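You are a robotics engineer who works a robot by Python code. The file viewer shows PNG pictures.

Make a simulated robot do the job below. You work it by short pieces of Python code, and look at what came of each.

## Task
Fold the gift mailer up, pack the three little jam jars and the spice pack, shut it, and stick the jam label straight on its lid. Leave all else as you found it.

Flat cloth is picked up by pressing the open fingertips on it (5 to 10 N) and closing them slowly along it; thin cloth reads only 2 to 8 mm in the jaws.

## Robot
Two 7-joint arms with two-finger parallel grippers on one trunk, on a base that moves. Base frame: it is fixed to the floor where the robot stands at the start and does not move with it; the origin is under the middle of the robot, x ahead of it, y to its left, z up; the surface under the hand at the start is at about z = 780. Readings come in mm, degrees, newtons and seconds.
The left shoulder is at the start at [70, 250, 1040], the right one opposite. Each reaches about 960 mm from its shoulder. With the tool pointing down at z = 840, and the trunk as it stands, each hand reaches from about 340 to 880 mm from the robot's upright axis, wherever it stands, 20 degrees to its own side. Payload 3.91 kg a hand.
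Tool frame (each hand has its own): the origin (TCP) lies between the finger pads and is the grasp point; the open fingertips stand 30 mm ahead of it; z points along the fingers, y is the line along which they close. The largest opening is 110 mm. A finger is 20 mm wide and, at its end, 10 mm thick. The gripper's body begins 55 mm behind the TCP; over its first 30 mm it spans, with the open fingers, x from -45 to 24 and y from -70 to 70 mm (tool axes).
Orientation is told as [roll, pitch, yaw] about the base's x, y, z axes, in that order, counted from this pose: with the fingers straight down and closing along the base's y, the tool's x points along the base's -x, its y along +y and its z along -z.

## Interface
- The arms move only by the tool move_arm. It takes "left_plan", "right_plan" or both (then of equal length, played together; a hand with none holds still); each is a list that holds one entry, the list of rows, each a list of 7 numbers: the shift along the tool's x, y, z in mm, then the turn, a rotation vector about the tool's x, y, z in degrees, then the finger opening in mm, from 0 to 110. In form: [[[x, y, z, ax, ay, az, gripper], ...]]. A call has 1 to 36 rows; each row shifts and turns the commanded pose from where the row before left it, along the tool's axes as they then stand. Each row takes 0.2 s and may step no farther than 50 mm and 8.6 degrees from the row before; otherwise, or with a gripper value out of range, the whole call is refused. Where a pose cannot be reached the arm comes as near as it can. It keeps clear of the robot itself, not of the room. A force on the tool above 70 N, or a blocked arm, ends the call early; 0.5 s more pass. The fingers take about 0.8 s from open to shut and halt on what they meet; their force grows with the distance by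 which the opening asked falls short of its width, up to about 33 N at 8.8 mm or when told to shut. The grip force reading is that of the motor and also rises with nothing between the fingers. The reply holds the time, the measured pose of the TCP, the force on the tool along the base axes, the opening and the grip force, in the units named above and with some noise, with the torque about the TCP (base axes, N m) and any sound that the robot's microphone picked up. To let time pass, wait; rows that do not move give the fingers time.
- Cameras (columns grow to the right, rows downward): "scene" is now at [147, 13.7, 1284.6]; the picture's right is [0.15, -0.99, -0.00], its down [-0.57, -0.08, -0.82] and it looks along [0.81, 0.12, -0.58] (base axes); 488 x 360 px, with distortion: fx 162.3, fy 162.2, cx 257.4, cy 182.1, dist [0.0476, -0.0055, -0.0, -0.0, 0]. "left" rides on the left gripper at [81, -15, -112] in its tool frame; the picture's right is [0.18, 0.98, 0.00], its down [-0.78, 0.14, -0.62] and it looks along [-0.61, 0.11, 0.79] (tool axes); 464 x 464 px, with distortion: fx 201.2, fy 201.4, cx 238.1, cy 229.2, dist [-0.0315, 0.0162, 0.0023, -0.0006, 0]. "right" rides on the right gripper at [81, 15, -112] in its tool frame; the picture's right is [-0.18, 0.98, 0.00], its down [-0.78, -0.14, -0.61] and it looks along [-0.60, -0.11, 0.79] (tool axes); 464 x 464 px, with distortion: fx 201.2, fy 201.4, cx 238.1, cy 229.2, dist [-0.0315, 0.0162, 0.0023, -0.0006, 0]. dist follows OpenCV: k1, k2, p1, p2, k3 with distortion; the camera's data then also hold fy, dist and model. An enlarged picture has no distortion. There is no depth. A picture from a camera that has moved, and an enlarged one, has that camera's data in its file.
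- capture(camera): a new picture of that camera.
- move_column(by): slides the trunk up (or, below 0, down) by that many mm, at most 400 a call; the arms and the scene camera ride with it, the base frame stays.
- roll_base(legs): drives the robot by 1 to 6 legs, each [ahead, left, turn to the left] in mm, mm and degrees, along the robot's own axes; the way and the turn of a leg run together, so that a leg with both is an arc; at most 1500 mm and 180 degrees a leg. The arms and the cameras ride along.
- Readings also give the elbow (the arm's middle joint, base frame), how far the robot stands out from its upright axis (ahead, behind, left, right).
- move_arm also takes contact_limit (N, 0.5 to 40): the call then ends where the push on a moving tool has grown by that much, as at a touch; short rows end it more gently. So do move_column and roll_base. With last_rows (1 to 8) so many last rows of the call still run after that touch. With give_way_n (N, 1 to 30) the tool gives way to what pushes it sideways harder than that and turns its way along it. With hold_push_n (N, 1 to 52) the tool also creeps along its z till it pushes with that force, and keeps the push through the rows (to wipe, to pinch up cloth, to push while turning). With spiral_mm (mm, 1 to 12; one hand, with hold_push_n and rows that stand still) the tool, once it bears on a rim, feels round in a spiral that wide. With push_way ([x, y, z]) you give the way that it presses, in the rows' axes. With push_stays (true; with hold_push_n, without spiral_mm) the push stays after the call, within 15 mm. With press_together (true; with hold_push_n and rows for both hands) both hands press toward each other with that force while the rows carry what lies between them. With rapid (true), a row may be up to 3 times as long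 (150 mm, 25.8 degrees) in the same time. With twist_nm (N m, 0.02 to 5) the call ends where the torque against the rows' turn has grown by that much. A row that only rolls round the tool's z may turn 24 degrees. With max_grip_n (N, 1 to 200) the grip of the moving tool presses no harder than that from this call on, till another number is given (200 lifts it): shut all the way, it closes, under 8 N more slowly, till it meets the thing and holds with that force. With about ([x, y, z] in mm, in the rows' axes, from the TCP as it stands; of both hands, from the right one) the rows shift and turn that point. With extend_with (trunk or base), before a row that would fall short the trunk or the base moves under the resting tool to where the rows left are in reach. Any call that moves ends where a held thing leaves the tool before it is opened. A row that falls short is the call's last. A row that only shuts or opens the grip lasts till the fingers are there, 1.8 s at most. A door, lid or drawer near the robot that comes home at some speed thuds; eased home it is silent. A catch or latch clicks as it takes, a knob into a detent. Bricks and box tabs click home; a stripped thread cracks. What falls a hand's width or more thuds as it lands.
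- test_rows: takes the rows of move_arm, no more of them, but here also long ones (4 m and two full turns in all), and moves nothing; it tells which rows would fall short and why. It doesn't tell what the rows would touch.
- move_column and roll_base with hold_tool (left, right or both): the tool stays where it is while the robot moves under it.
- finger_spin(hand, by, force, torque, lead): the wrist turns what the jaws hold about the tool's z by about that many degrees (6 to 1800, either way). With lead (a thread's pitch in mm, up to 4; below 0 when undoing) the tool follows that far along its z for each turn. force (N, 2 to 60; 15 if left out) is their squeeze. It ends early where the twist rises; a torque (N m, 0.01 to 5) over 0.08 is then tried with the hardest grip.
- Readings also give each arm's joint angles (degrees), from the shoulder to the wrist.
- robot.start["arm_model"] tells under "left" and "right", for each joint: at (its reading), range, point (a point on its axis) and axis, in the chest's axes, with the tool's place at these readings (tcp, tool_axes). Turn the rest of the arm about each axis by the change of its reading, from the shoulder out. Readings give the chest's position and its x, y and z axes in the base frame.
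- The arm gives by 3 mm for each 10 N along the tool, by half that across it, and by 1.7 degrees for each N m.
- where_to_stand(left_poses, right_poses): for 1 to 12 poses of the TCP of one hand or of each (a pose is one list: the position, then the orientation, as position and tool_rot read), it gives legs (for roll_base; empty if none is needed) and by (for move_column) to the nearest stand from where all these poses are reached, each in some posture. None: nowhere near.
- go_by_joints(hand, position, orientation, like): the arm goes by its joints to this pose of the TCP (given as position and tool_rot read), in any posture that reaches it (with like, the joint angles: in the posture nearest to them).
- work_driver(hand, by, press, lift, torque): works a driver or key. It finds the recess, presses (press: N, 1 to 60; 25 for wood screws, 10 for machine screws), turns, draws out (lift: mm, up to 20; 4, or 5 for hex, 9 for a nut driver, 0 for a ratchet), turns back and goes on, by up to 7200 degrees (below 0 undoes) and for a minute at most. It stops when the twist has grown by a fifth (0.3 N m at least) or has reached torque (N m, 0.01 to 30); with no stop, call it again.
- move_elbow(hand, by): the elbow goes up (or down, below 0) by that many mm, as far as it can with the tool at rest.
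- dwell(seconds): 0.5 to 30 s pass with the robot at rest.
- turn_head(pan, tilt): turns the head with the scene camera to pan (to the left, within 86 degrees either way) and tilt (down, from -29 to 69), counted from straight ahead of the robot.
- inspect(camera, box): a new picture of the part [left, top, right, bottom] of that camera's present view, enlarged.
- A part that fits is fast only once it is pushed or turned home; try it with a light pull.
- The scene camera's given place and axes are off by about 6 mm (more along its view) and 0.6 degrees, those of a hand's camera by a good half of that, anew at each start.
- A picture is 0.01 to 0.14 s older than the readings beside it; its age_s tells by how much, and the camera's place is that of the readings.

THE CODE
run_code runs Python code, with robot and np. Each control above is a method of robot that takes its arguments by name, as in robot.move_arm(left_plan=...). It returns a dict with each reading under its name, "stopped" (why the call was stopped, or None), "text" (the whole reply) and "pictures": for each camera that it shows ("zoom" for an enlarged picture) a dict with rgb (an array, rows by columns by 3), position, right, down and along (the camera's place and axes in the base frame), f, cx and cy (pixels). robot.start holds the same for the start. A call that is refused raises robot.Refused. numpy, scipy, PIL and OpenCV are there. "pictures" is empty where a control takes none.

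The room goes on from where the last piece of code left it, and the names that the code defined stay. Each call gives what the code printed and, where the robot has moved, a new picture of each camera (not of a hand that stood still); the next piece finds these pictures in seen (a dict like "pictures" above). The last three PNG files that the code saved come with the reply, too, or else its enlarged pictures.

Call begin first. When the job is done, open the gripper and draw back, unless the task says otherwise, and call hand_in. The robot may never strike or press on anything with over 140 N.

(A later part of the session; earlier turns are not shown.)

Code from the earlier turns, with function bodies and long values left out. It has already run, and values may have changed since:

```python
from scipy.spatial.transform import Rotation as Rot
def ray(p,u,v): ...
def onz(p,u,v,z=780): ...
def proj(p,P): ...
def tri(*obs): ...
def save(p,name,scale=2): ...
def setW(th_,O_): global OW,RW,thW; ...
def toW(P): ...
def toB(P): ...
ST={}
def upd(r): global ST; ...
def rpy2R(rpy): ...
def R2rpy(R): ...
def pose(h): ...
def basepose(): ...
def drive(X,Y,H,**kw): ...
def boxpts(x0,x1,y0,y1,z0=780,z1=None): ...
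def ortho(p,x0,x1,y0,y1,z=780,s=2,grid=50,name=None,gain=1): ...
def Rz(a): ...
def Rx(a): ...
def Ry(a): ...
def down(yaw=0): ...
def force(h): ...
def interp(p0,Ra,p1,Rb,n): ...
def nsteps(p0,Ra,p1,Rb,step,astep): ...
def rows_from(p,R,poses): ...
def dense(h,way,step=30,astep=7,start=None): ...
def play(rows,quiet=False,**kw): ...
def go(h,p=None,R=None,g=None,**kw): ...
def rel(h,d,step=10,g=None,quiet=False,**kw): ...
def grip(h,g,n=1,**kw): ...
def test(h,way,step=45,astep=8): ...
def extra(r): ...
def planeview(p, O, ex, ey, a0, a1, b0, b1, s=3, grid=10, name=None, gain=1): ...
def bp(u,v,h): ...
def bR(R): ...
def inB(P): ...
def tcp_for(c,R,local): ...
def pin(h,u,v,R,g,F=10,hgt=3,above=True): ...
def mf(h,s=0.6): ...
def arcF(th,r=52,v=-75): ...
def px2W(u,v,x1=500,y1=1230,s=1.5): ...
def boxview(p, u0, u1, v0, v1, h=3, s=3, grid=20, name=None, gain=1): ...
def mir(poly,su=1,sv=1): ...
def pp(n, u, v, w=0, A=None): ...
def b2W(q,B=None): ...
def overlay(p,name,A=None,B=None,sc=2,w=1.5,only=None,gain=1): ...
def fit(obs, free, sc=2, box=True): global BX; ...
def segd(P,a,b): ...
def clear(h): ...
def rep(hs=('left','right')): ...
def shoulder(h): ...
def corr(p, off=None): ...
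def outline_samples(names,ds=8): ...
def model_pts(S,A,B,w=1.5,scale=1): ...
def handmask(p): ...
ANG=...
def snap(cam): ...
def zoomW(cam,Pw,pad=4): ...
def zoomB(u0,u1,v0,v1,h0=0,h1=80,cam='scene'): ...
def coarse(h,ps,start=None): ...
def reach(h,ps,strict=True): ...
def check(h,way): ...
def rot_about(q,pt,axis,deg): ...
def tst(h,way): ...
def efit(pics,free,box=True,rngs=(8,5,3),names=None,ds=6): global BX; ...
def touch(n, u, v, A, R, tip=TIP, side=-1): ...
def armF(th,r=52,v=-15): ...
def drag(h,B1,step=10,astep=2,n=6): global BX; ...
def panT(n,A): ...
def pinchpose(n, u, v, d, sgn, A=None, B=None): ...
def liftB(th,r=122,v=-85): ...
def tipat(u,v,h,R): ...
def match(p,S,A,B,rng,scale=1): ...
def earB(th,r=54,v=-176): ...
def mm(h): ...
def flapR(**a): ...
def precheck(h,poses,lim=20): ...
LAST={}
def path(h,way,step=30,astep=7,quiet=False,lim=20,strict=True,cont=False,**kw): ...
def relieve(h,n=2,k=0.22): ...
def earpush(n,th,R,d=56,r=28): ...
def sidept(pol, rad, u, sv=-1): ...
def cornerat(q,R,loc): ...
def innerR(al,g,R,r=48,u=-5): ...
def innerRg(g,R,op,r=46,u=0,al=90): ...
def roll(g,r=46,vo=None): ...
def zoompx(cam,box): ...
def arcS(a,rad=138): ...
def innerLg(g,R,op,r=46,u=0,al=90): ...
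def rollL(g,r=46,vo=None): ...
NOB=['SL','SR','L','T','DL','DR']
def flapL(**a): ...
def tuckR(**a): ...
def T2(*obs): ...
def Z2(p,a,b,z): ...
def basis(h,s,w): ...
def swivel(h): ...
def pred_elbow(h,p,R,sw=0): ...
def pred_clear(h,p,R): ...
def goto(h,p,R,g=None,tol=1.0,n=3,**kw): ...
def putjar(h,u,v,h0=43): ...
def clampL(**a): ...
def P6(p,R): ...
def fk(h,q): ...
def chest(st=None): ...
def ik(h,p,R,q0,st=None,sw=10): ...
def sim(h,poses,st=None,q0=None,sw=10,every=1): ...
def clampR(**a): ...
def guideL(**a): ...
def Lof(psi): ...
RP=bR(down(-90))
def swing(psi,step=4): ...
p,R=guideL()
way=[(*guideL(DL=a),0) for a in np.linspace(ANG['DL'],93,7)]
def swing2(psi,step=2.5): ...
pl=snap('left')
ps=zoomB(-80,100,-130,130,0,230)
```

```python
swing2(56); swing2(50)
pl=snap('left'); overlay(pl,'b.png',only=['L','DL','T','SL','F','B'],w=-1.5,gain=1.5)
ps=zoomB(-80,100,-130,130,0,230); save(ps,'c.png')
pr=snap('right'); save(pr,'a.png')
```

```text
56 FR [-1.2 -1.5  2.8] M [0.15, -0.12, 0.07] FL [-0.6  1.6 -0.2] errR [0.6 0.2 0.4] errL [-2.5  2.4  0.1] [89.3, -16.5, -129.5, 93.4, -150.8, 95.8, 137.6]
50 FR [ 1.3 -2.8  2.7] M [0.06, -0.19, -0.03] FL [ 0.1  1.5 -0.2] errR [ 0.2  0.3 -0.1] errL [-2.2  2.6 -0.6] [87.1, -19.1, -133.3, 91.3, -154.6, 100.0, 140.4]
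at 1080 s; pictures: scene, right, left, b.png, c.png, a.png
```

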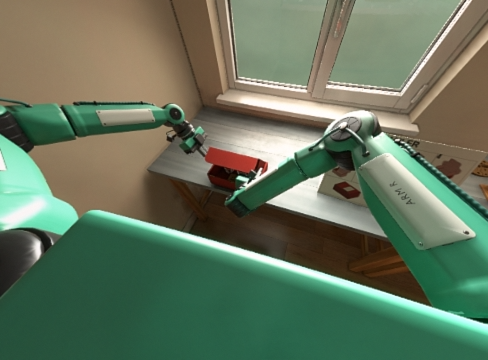

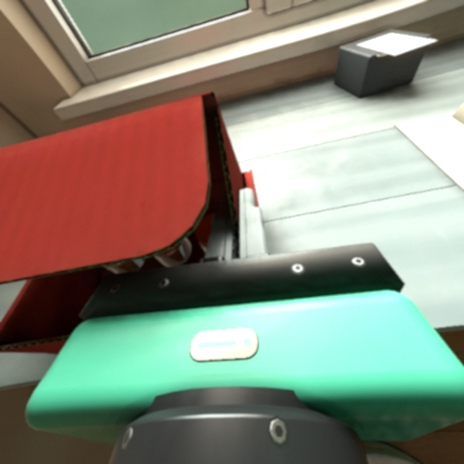

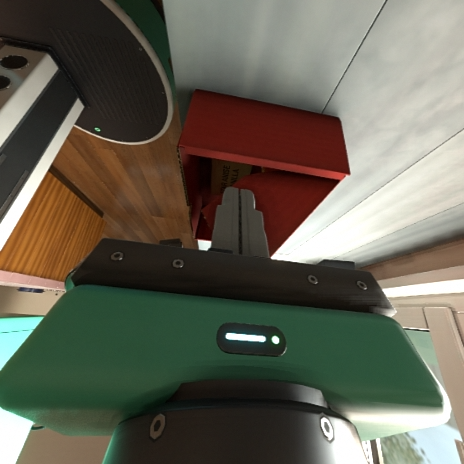

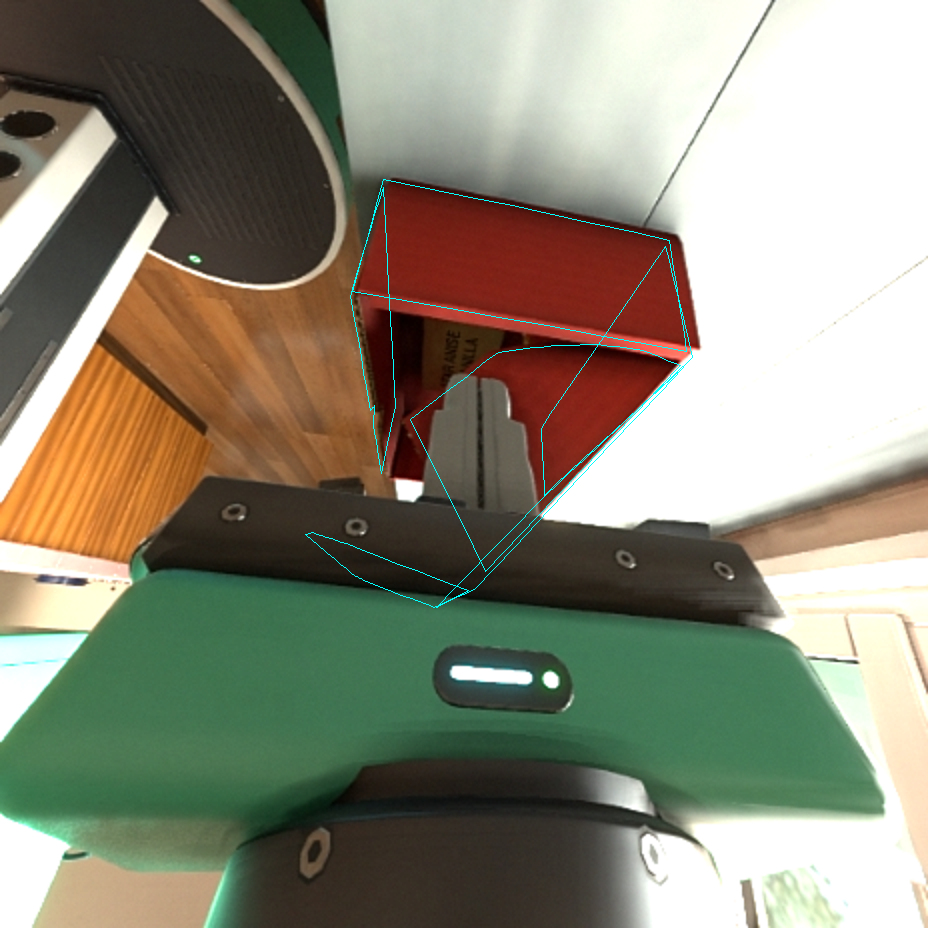

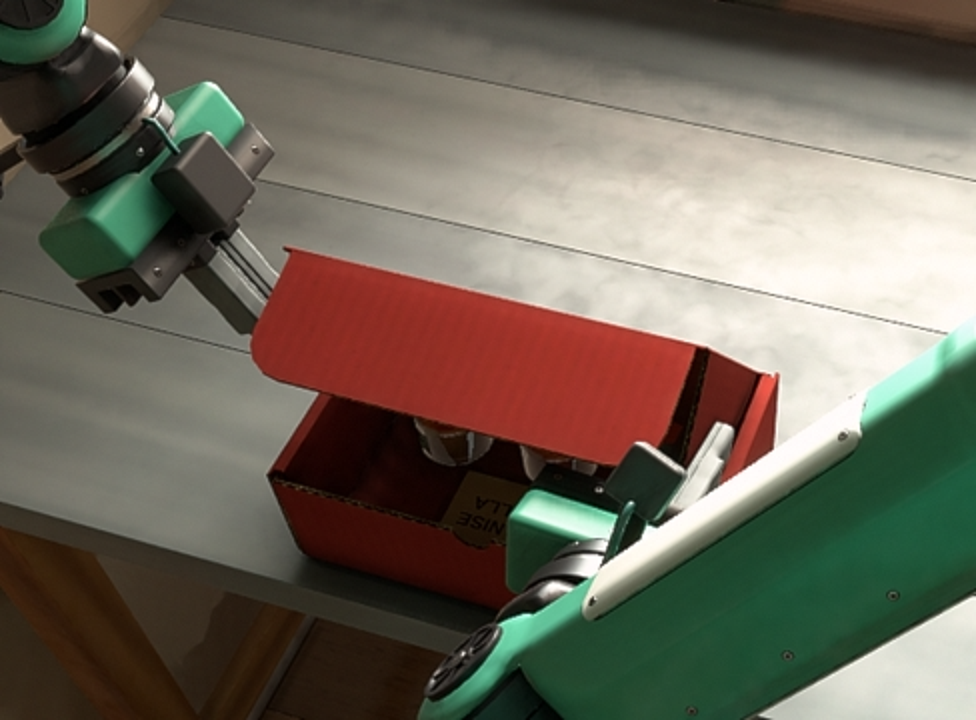

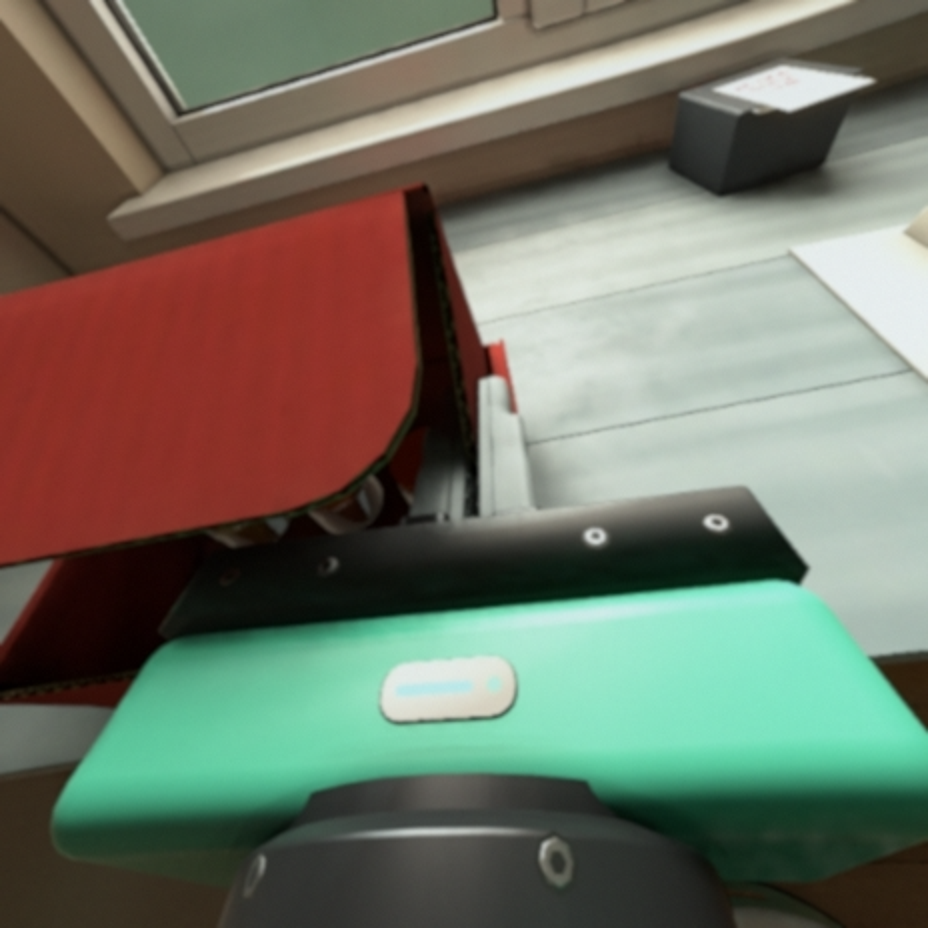

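```python
p0,R=pose('left')
ANG['DL']=90.
def presser(psi,uc=12.,v=35):
    hu=pp('L',151.5,0)[0]; s=(hu-uc)/np.cos(np.radians(psi))
    return touch('L',151.5+s,v,dict(ANG,L=Lof(psi)),RP),RP
pp0=presser(50)[0]; print(pp0,inB(pp0))
way=[(p0+[0,25,5],R,0),(p0+[15,30,90],R,0),(pp0+[10,30,80],RP,0),(pp0+[4,0,22],RP,0)]
check('left',way)
path('left',way,step=20,quiet=True)
goto('left',pp0+[0,0,10],RP,0)
print('FR',mf('right'),ST['right_moment'])
pl=snap('left'); overlay(pl,'b.png',only=['L','DL','T','SL','F','B'],w=-1.5,gain=1.3)
ps=zoomB(-80,100,-130,130,0,230); overlay(ps,'c.png',only=['L','DL','DR','T','SL','SR','F'],w=-1.5,gain=1.3)
```

```text
[ 93.4 969.2 970.6] [ 22.1  35.  190.6]
left card 377 wall 55 reach 572 ok
 left: p [ 92.4 968.4 982.3] rpy [  0.1   0.3 -90.7] F [-0.2  0.5  0.4] open 0.2 gf 0.0 elbow [-167. 1210. 1291.]
FR [-0.6 -0.8  2.8] [0.01, -0.19, 0.09]
at 1088 s; pictures: scene, left, b.png, c.png
```

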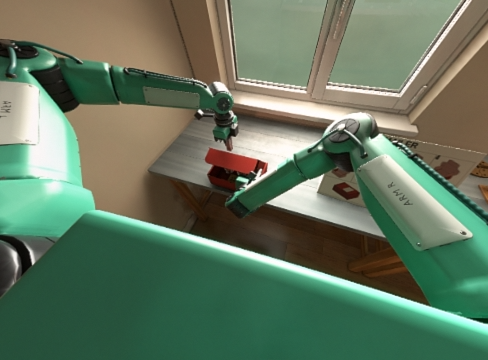

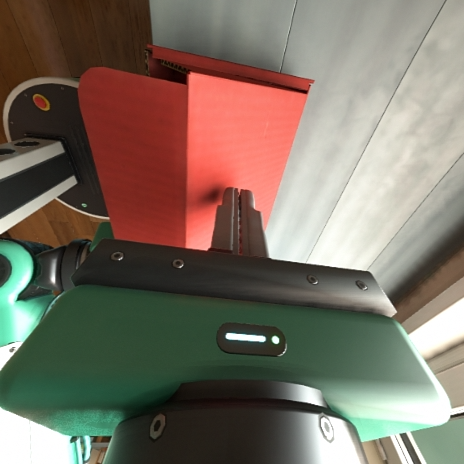

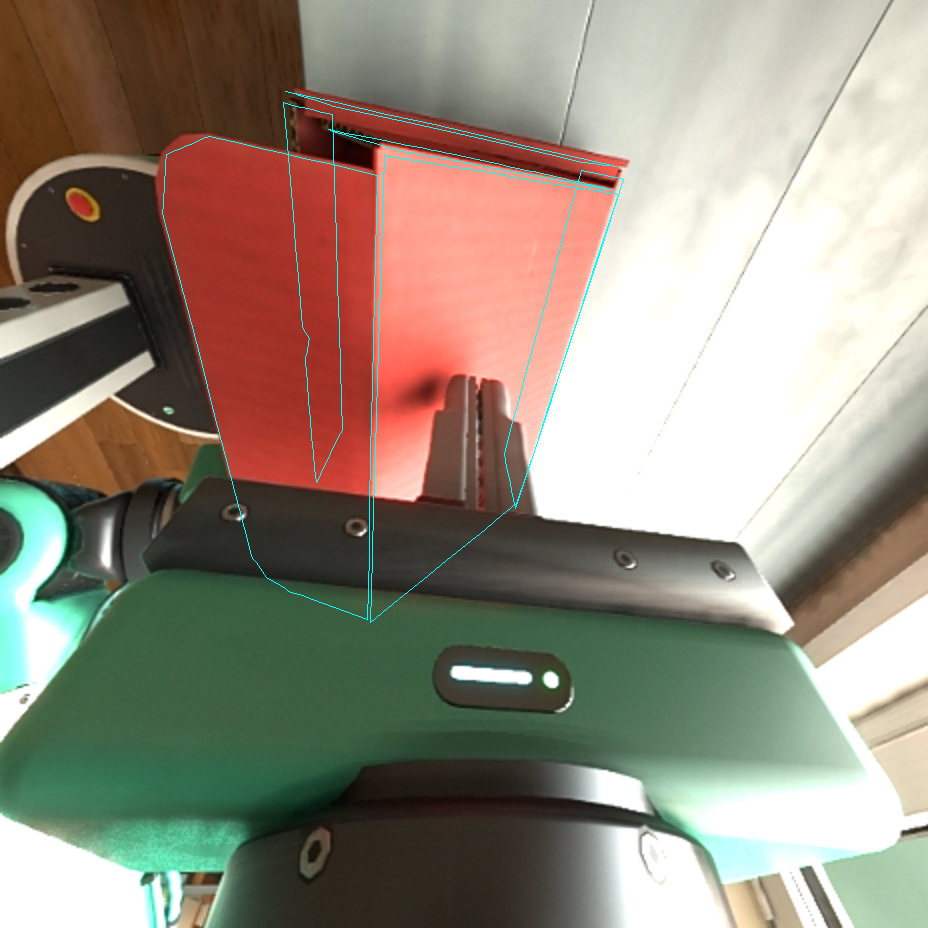

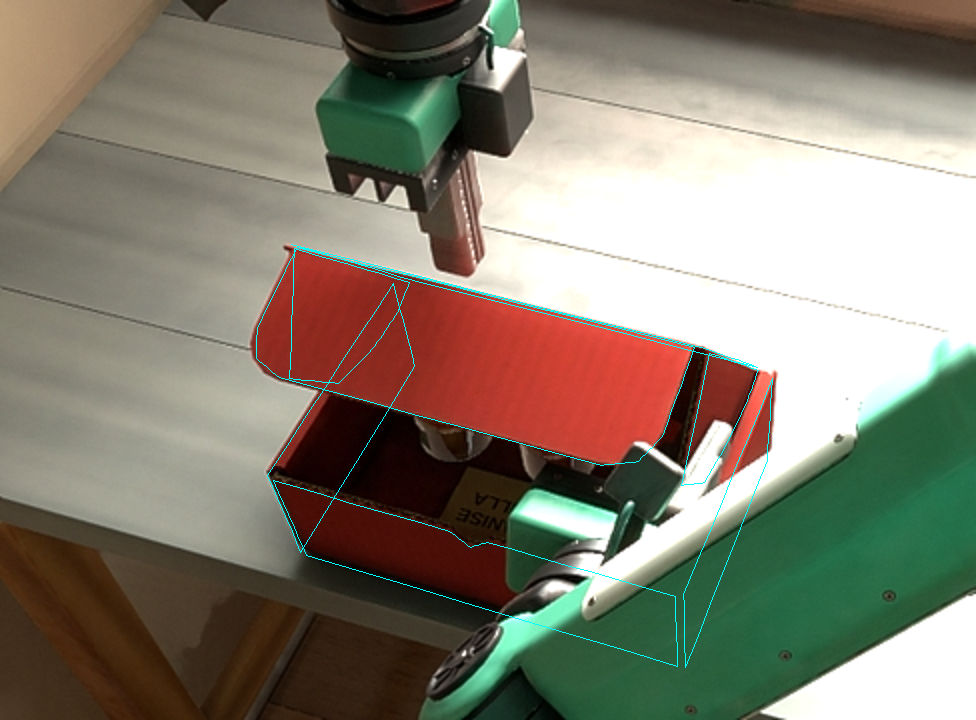

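```python
r=rel('left',[0,0,-16],step=2,contact_limit=1.5); print(pose('left')[0]-pp0, mf('left'))
pR,RR=pose('right')
RT=bR(Ry(-35)@down(-180)); print(RT[:,2],RT[:,0])
way=[(pR-RR[:,2]*85,RR,14)]
check('right',way)
grip('right',14,n=3)
print('FL',mf('left'),'FR',mf('right'))
ps=zoomB(-80,100,-130,130,0,230); overlay(ps,'c.png',only=['L','DL','DR','T','SL','SR','F'],w=-1.5,gain=1.3)
```

```text
>> stopped in row 6 (left hand): the force on the tool changed by as much as was asked; the commanded pose now lies on the row's line, as far along as the tool got
  STOP: stopped in row 6 (left hand): the force on the tool changed by as much as was asked; the commanded pose now lies on the row's line, as far along as the tool got
 left: p [ 92.8 966.9 973.2] rpy [  0.1   0.3 -90.7] F [ 0.9  0.5 -1. ] open 0.1 gf 0.1 elbow [-166. 1209. 1287.]
[-0.6 -2.3  2.6] [ 1.1 -0.8 -0.2]
[ 0.6 -0.  -0.8] [ 0.8 -0.   0.6]
right card 227 wall 525 reach 558 ok
 right: p [ 44.4 827.9 896.5] rpy [ -5.3  74.9 173. ] F [-0.3 -0.1  0. ] open 13.9 gf 0.2 elbow [ -40.  583. 1200.]
FL [ 0.7 -0.3  0.2] FR [-0.2 -0.5  0.3]
at 1093 s; pictures: scene, right, left, c.png
```

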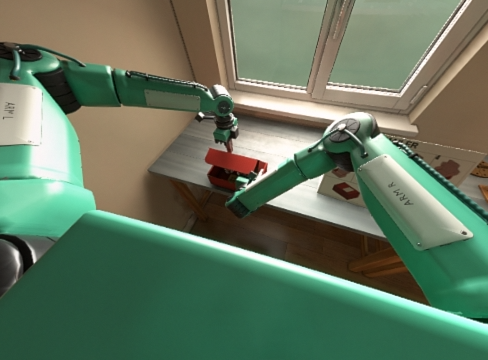

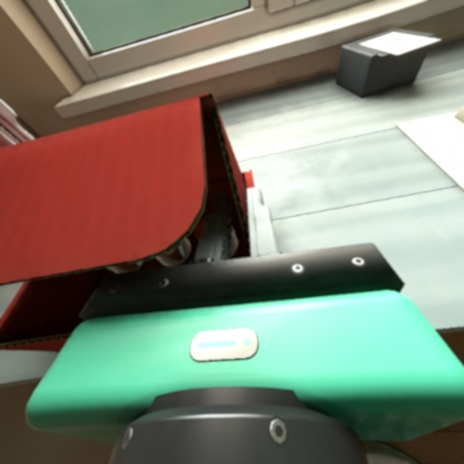

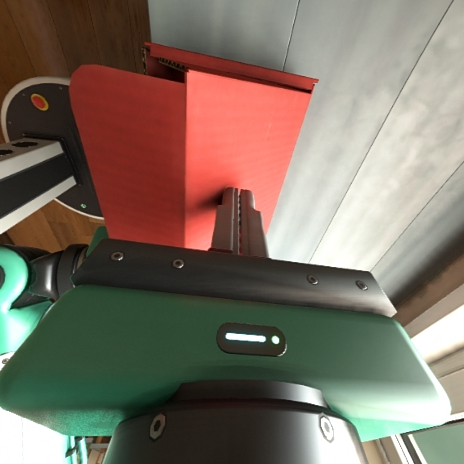

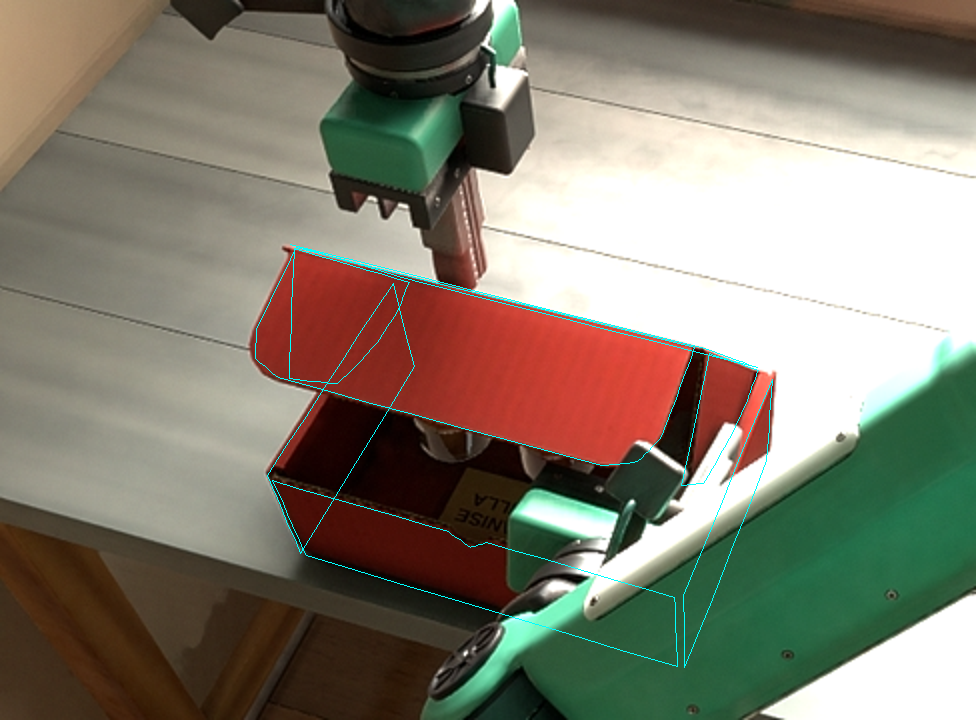

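```python
r=path('right',way,step=10,contact_limit=4)
RT=bR(Ry(-55)@down(-180)); print(RT[:,2],RT[:,0])
def tucker(psi,T,t=48,v=-45): return touch('T',301+t,v,dict(ANG,L=Lof(psi),T=T),RT),RT
for a in [(30,64),(29,85),(28,102),(24,102,37.5)]: print(inB(tucker(*a)[0]))
w2=[(bp(-150,-70,190),RT,0)]
sim('right',w2+[tucker(30,64),tucker(28,102)],sw=20)
check('right',w2+[(*tucker(30,64),0),(*tucker(28,102),0)])
```

```text
right: p [-38.5 833.4 918.3] rpy [ -5.8  75.4 171.9] F [-0.  -0.8  0.7] open 13.8 gf 0.1 elbow [ -51.  600. 1196.]
[ 0.8 -0.  -0.6] [ 0.6 -0.   0.8]
[-108.6  -45.   149.4]
[-102.   -45.   126.7]
[-94.1 -45.  112. ]
[-93.5 -45.  111.5]
   [  92.  -21. -116.  103. -135.  102.  135.] err 0.0 elbow [ -47.  596. 1244.] sw 20 margin 2
   [  88.  -22. -119.   93. -139.   95.  130.] err 0.0 elbow [ -50.  601. 1215.] sw 20 margin 1
   [  84.  -22. -123.   89. -142.   92.  130.] err 0.0 elbow [ -53.  601. 1190.] sw 20 margin 1
right card 250 wall 467 reach 578 ok
at 1097 s; pictures: scene, right
```

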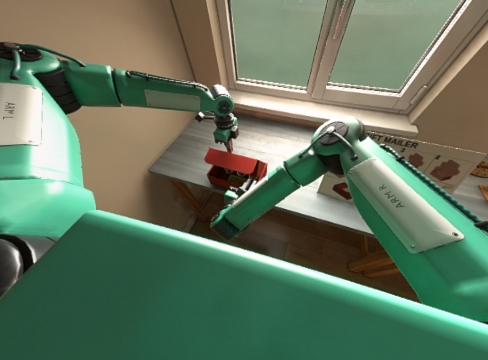

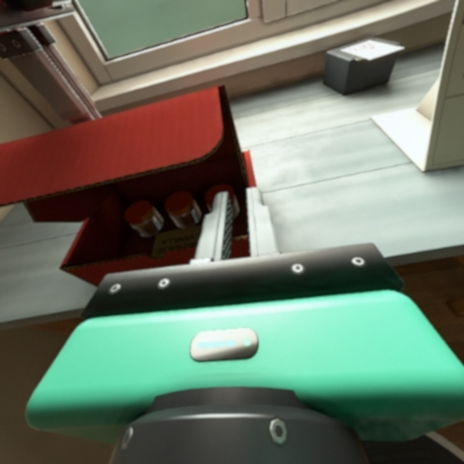

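```python
RT=bR(Rz(15)@Ry(-55)@down(-180))
def tucker(psi,T,t=48,v=-50): return touch('T',301+t,v,dict(ANG,L=Lof(psi),T=T),RT),RT
pR,RR=pose('right')
w2=[(pR+[-45,-15,15],RR,0),(bp(-160,-95,190),RT,0)]
sim('right',w2+[tucker(30,64),tucker(28,102)],sw=20)
path('right',w2,step=15,astep=4)
off=np.array([0,0,2.6])
for psi in (45,40,35,31):
    q,R=presser(psi); r=path('left',[(q+off,R,0)],step=4,quiet=True)
    print(psi,mf('left'),(pose('left')[0]-q-off).round(1))
ANG['L']=Lof(31); ANG['DR']=90.
pl=snap('left'); overlay(pl,'b.png',only=['L','DL','T','SL','F','B'],w=-1.5,gain=1.3)
ps=zoomB(-80,100,-130,130,0,200); overlay(ps,'c.png',only=['L','DL','DR','T','SL','SR','F'],w=-1.5,gain=1.3)
pr=snap('right'); overlay(pr,'a.png',only=['L','DR','T','SR','F'],w=-1.5,gain=1.3)
```

```text
[  87.  -23. -129.  106. -149.  115.  146.] err 7.5 elbow [ -54.  607. 1207.] sw 25 margin 0
   [  93.  -14. -117.  115. -145.   96.  129.] err 0.0 elbow [ -28.  552. 1249.] sw 20 margin 9
   [  89.  -16. -120.  101. -148.   87.  124.] err 0.0 elbow [ -33.  564. 1219.] sw 20 margin 7
   [  85.  -16. -123.   97. -152.   84.  124.] err 0.0 elbow [ -35.  563. 1194.] sw 20 margin 7
Traceback (most recent call last):
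  File "code137", line 6, in <module>
    path('right',w2,step=15,astep=4)
    ~~~~^^^^^^^^^^^^^^^^^^^^^^^^^^^^
  File "code60", line 5, in path
    ps=dense(h,way,step,astep,start=(p,R)); precheck(h,ps,lim); reach(h,ps,strict)
                                                                ~~~~~^^^^^^^^^^^^^
  File "code28", line 10, in reach
    if strict: raise RuntimeError(r['text'])
               ^^^^^^^^^^^^^^^^^^^^^^^^^^^^^
RuntimeError: right hand would fall short: row 3, 4 (row 3: joint 2, 6 at its end (1 is at the shoulder); short by 6.0 mm and 0.0 degrees; another posture of the arm reaches the last pose; with extend_with the robot looks for a place from which the rows are in reach)
at 1097 s; pictures: scene
```

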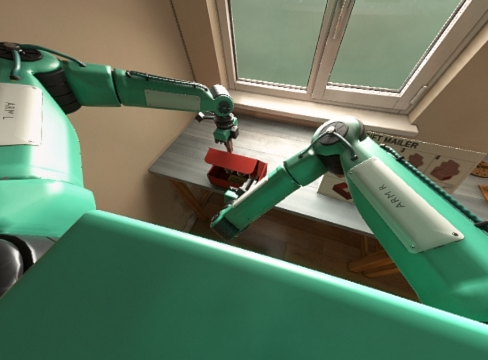

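```python
Rm=RR@Rot.from_rotvec(Rot.from_matrix(RR.T@RT).as_rotvec()*0.5).as_matrix()
w2=[(pR+[-28,-25,18],Rm,0),(bp(-160,-110,185),RT,0)]
path('right',w2,step=15,astep=4)
off=np.array([0,0,2.6])
for psi in (45,40,35,31):
    q,R=presser(psi); r=path('left',[(q+off,R,0)],step=4,quiet=True)
    print(psi,mf('left'),(pose('left')[0]-q-off).round(1))
ANG['L']=Lof(31); ANG['DR']=90.
pl=snap('left'); overlay(pl,'b.png',only=['L','DL','T','SL','F','B'],w=-1.5,gain=1.3)
ps=zoomB(-80,100,-130,130,0,200); overlay(ps,'c.png',only=['L','DL','DR','T','SL','SR','F'],w=-1.5,gain=1.3)
pr=snap('right'); overlay(pr,'a.png',only=['L','DR','T','SR','F'],w=-1.5,gain=1.3)
```

```text
right: p [-90.8 827.2 967.4] rpy [   0.    54.9 -165.6] F [-0.6 -0.1  0.4] open 0.0 gf 10.4 elbow [ -23.  549. 1258.]
45 [ 0.5 -0.4  2.3] [1.6 1.1 1.9]
40 [-0.1 -0.6  3.3] [-1.6  0.6 -0.3]
35 [-0.5  1.1  3.6] [ 1.2 -0.4  0.4]
31 [-0.9 -0.7  2.4] [ 0.3 -1.6 -0.1]
at 1105 s; pictures: scene, right, left, b.png, c.png, a.png
```

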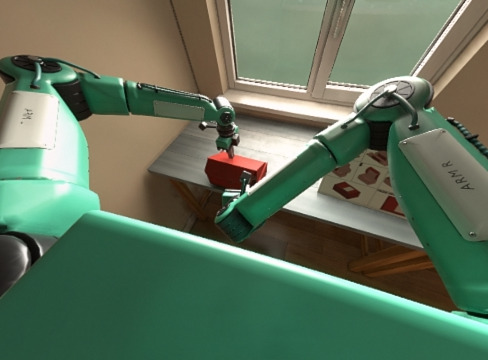

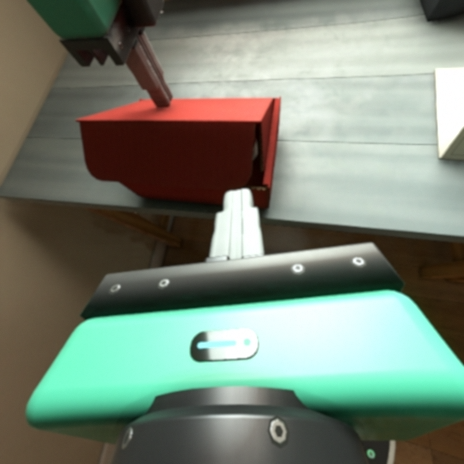

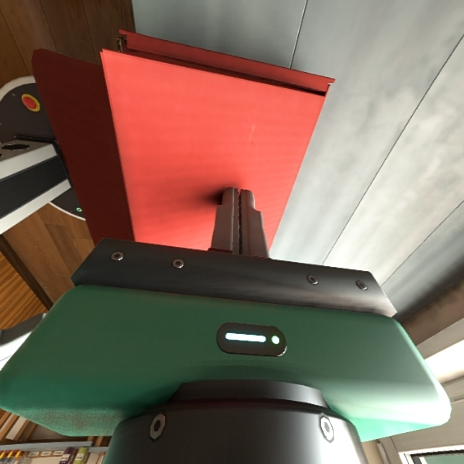

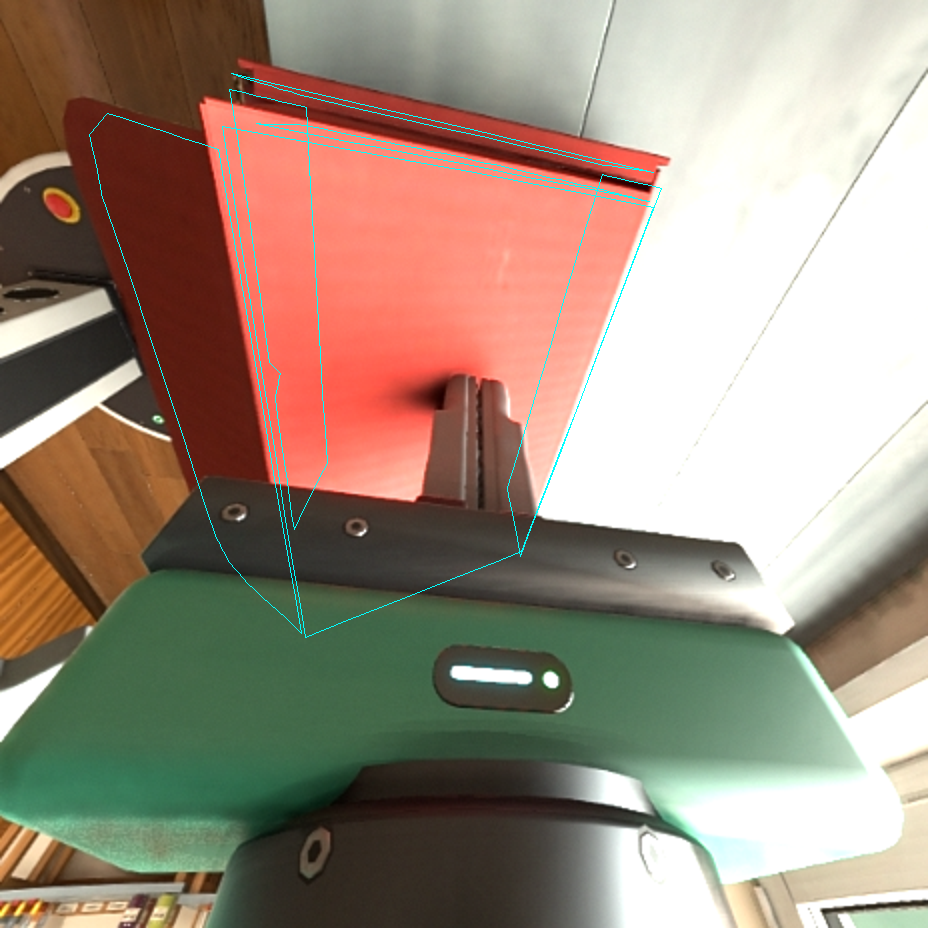

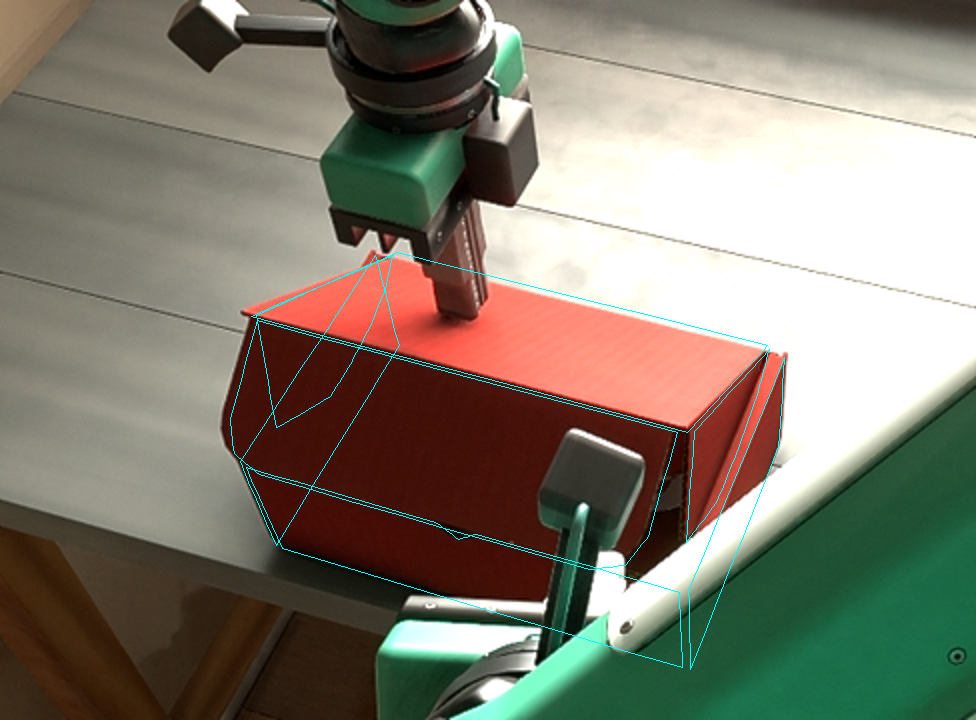

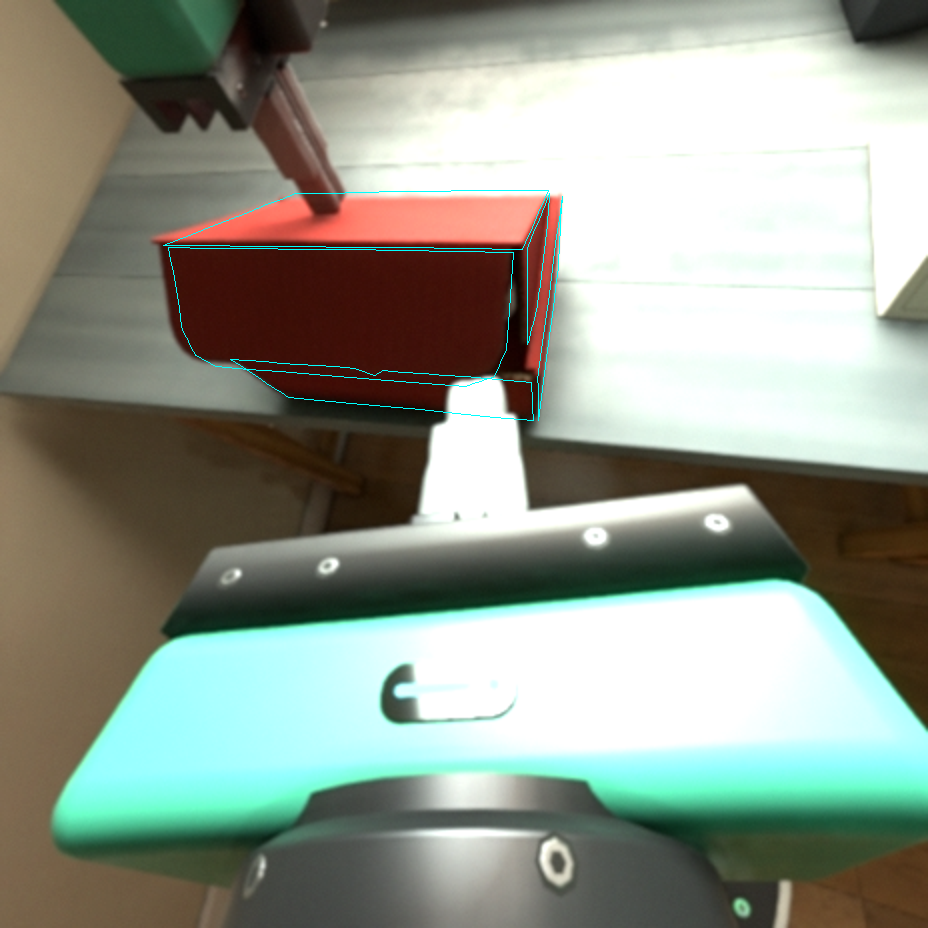

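```python
ANG.update(B=89.,L=57.); BX=[72.5,937.5,-0.8]
efit([pr,pl,ps],['B','L','T'],names=['SL','SR','L','T','F','PL','PR'],rngs=(8,5,3))
overlay(pl,'b.png',only=['L','DL','T','SL','F','B'],w=-1.5,gain=1.3)
overlay(ps,'c.png',only=['L','DL','DR','T','SL','SR','F'],w=-1.5,gain=1.3)
overlay(pr,'a.png',only=['L','DR','T','SR','F'],w=-1.5,gain=1.3)
```

```text
efit n [14, 24, 18] res 0.22 BX [ 70.1 937.6  -0.4] {'B': 89.5, 'L': 56.7, 'T': 65.1}
at 1105 s; pictures: b.png, c.png, a.png
```

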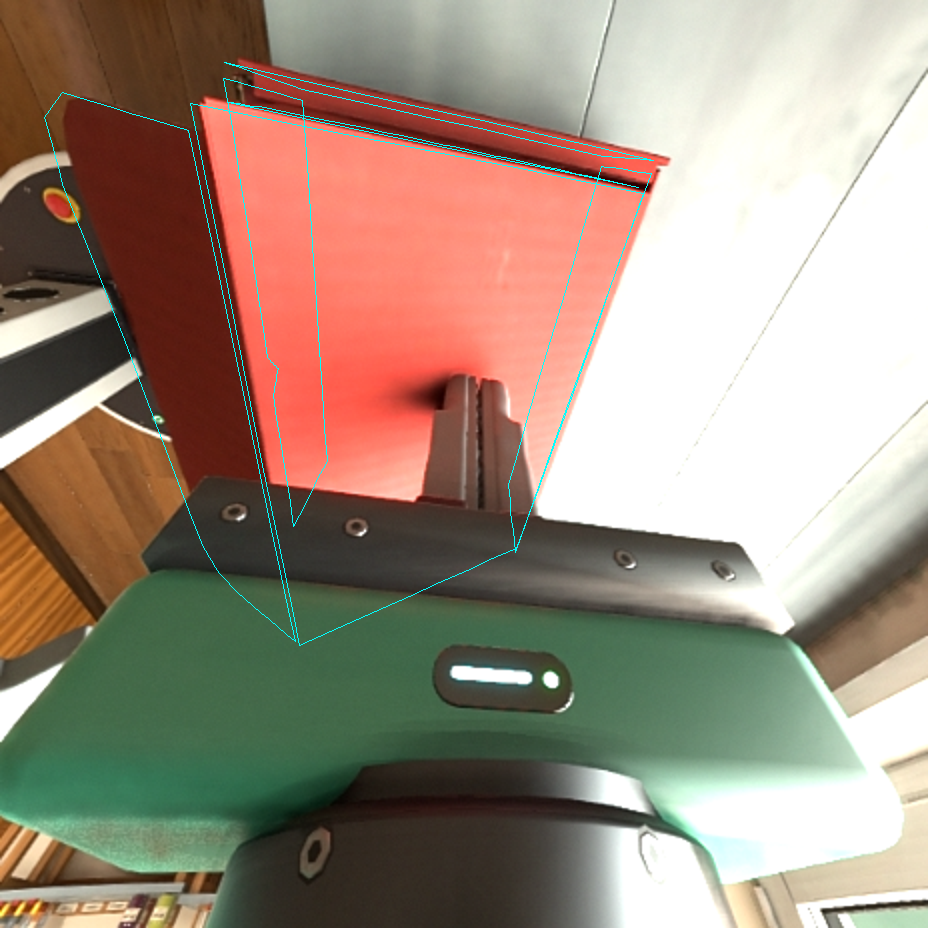

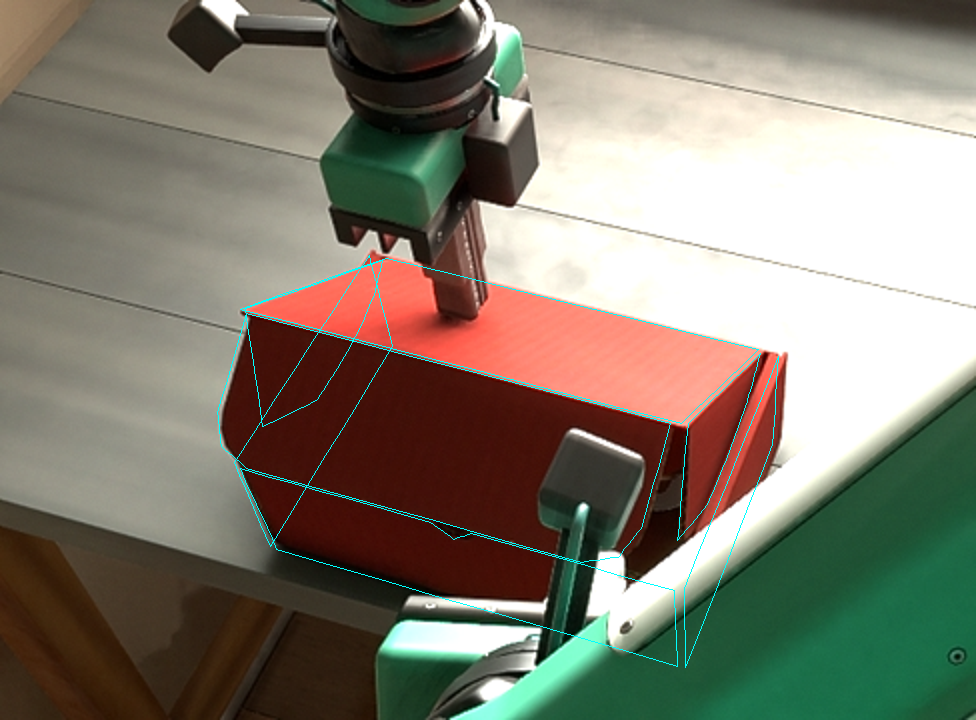

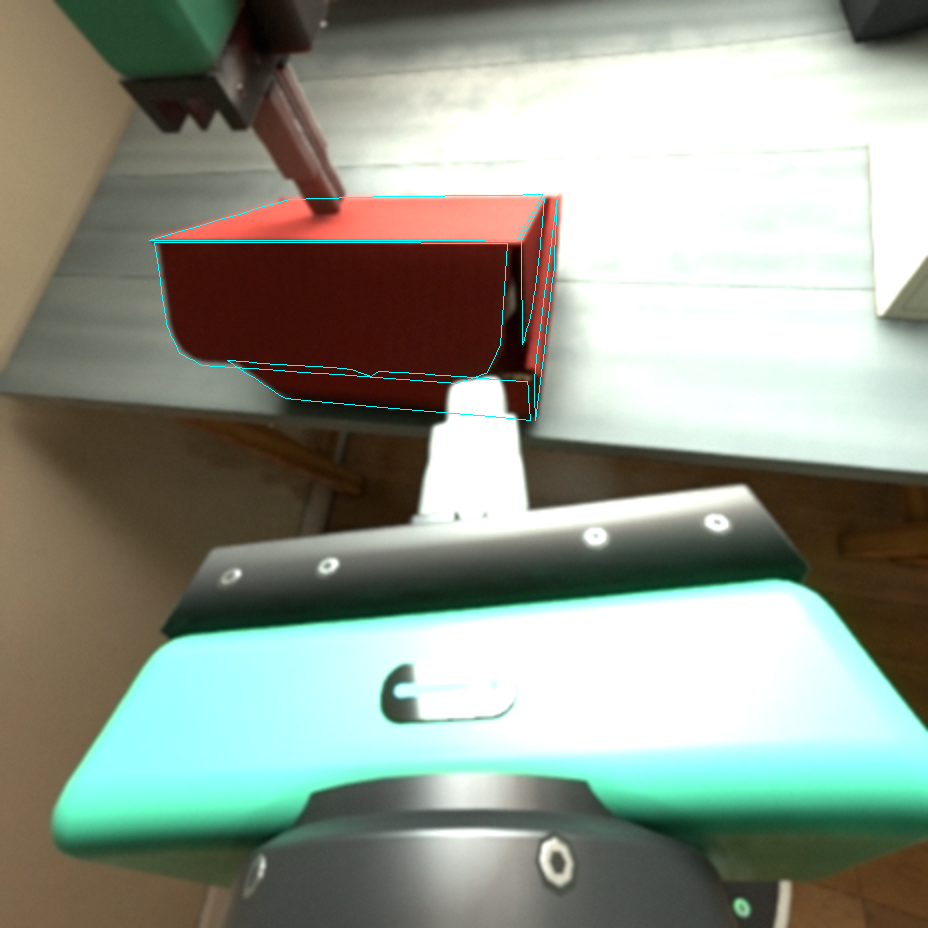

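```python
obs=[(pl,'L',301,109.3,-1.5,204,99),(pl,'L',151.5,109.3,-1.5,651,192),(pl,'SL',77.5,195,-1.5,669,159),(pl,'SL',-77.5,195,-1.5,240,60),(pl,'T',349,105,-1.5,78,97),(pl,'T',364,98.5,-1.5,66,103),
(ps,'L',301,109.3,-1.5,242,311),(ps,'L',301,-109.3,-1.5,689,427),(ps,'SR',77.5,-195,-1.5,786,355),(ps,'SL',77.5,195,-1.5,374,251),
(pr,'L',301,109.3,-1.5,153,240),(pr,'L',301,-109.3,-1.5,523,243),(pr,'SR',77.5,-195,-1.5,561,197)]
fit(obs,['B','L','T'])
print('psi',180-ANG['B']-ANG['L'], inB(pose('left')[0]), inB(presser(180-ANG['B']-ANG['L'])[0]))
overlay(pl,'b.png',only=['L','DL','T','SL','F','B'],w=-1.5,gain=1.3)
z=zoomW('left',[bp(-90,95,60),bp(-50,130,90),bp(-90,130,90),bp(-50,95,60)]); overlay(z,'a.png',only=['SL','F','PL'],w=-1.5,gain=1.8)
```

```text
BX [ 74.2 938.1  -0.8] {'B': 90.8, 'L': 56.4, 'T': 65.3} res [  1.   2.  -0.   4.  -3.   4.  -2.   1.   3.  -7.  -3.  11.  -1.  -1. -10.  -1.  -6.  -4.  -1.  -2.  -1.   1.  -8.   2.  -3.  -5.]
psi 32.75245057909795 [ 18.5  29.8 152.3] [ 21.6  35.  148.7]
at 1105 s; pictures: b.png, a.png
```

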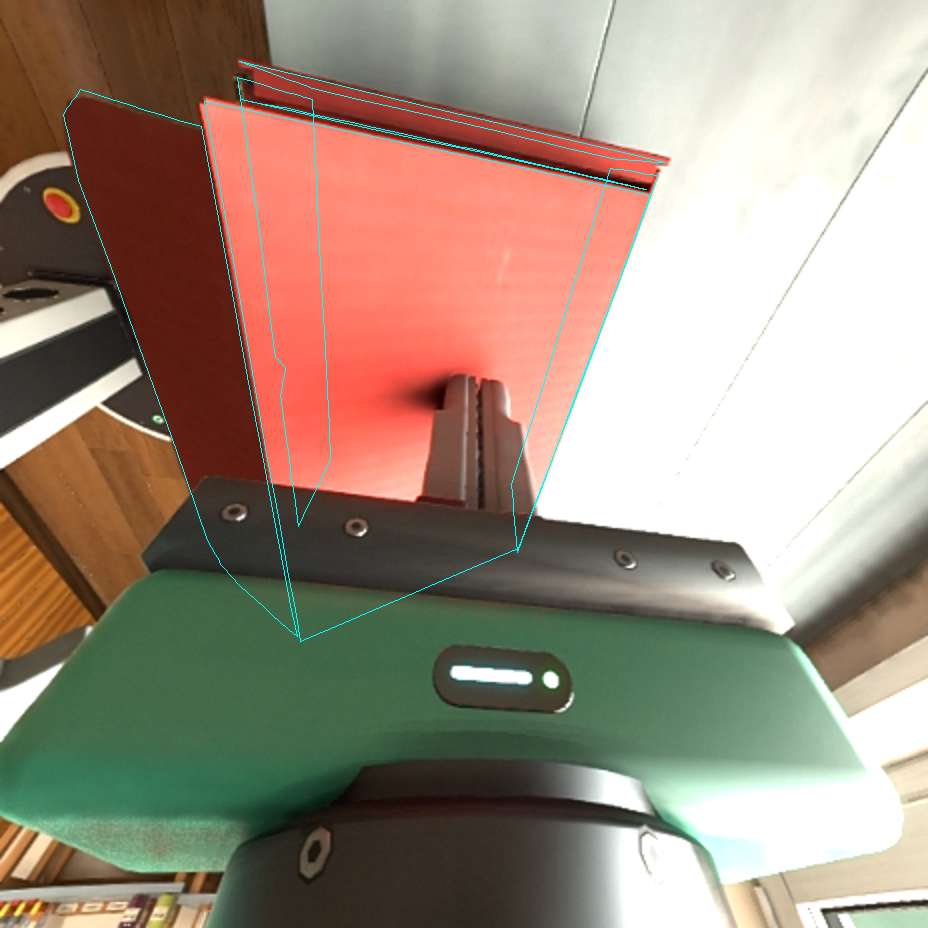

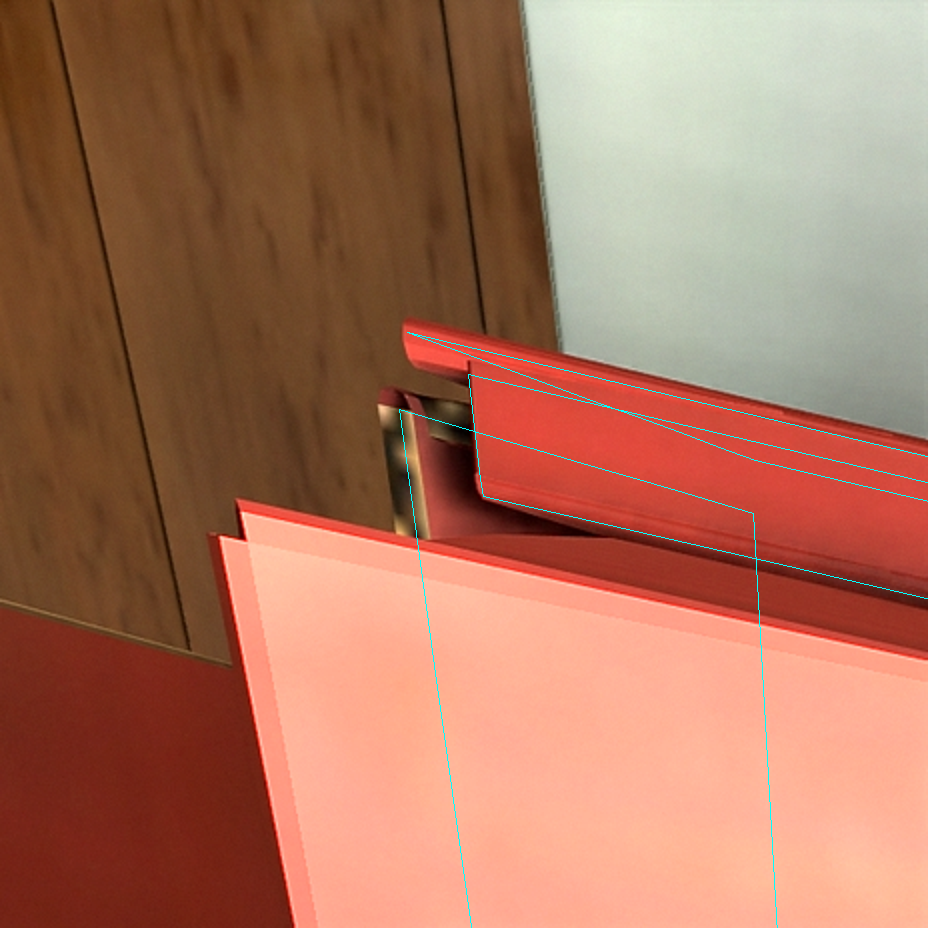

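```python
ANG['F']=87.5; ANG['B']=90.; ANG['L']=57.
q,R=tucker(33,65); nrm=-Rz(BX[2])@panT('T',ANG)[0][:,2]; print(nrm,inB(q))
path('right',[(q+nrm*40,R,0)],step=15,quiet=True)
goto('right',q+nrm*10,R,0)
for T,psi in ((75,33),(85,32),(95,31.5)):
    w=[(*tucker(psi,T-5),0),(*tucker(psi,T),0)]
    r=path('right',w,step=4,cont=True,quiet=True)
    print(T,'FR',mf('right'),'FL',mf('left'),(pose('right')[0]-w[-1][0]).round(1))
ANG.update(T=95.,L=Lof(31.5))
pl=snap('left'); overlay(pl,'b.png',only=['L','T','SL','F'],w=-1.5,gain=1.3)
pr=snap('right'); overlay(pr,'a.png',only=['L','T','SR','F'],w=-1.5,gain=1.5)
```

```text
[-0.5  0.   0.8] [-111.3  -51.2  158.5]
 right: p [-43.7 888.3 947.3] rpy [   0.2   55.2 -165.5] F [ 0.2  0.1 -0.2] open 0.0 gf 10.9 elbow [ -34.  573. 1240.]
75 FR [-0.2 -0.5  1.9] FL [-0.  -0.   0.1] [1.5 0.6 0.3]
85 FR [-1.4 -0.7  1.5] FL [ 0.   0.3 -0.1] [0.8 0.5 0. ]
95 FR [-1.5  0.1  1.4] FL [-0.1  0.  -0.3] [0.3 0.9 0.7]
at 1118 s; pictures: scene, right, b.png, a.png
```

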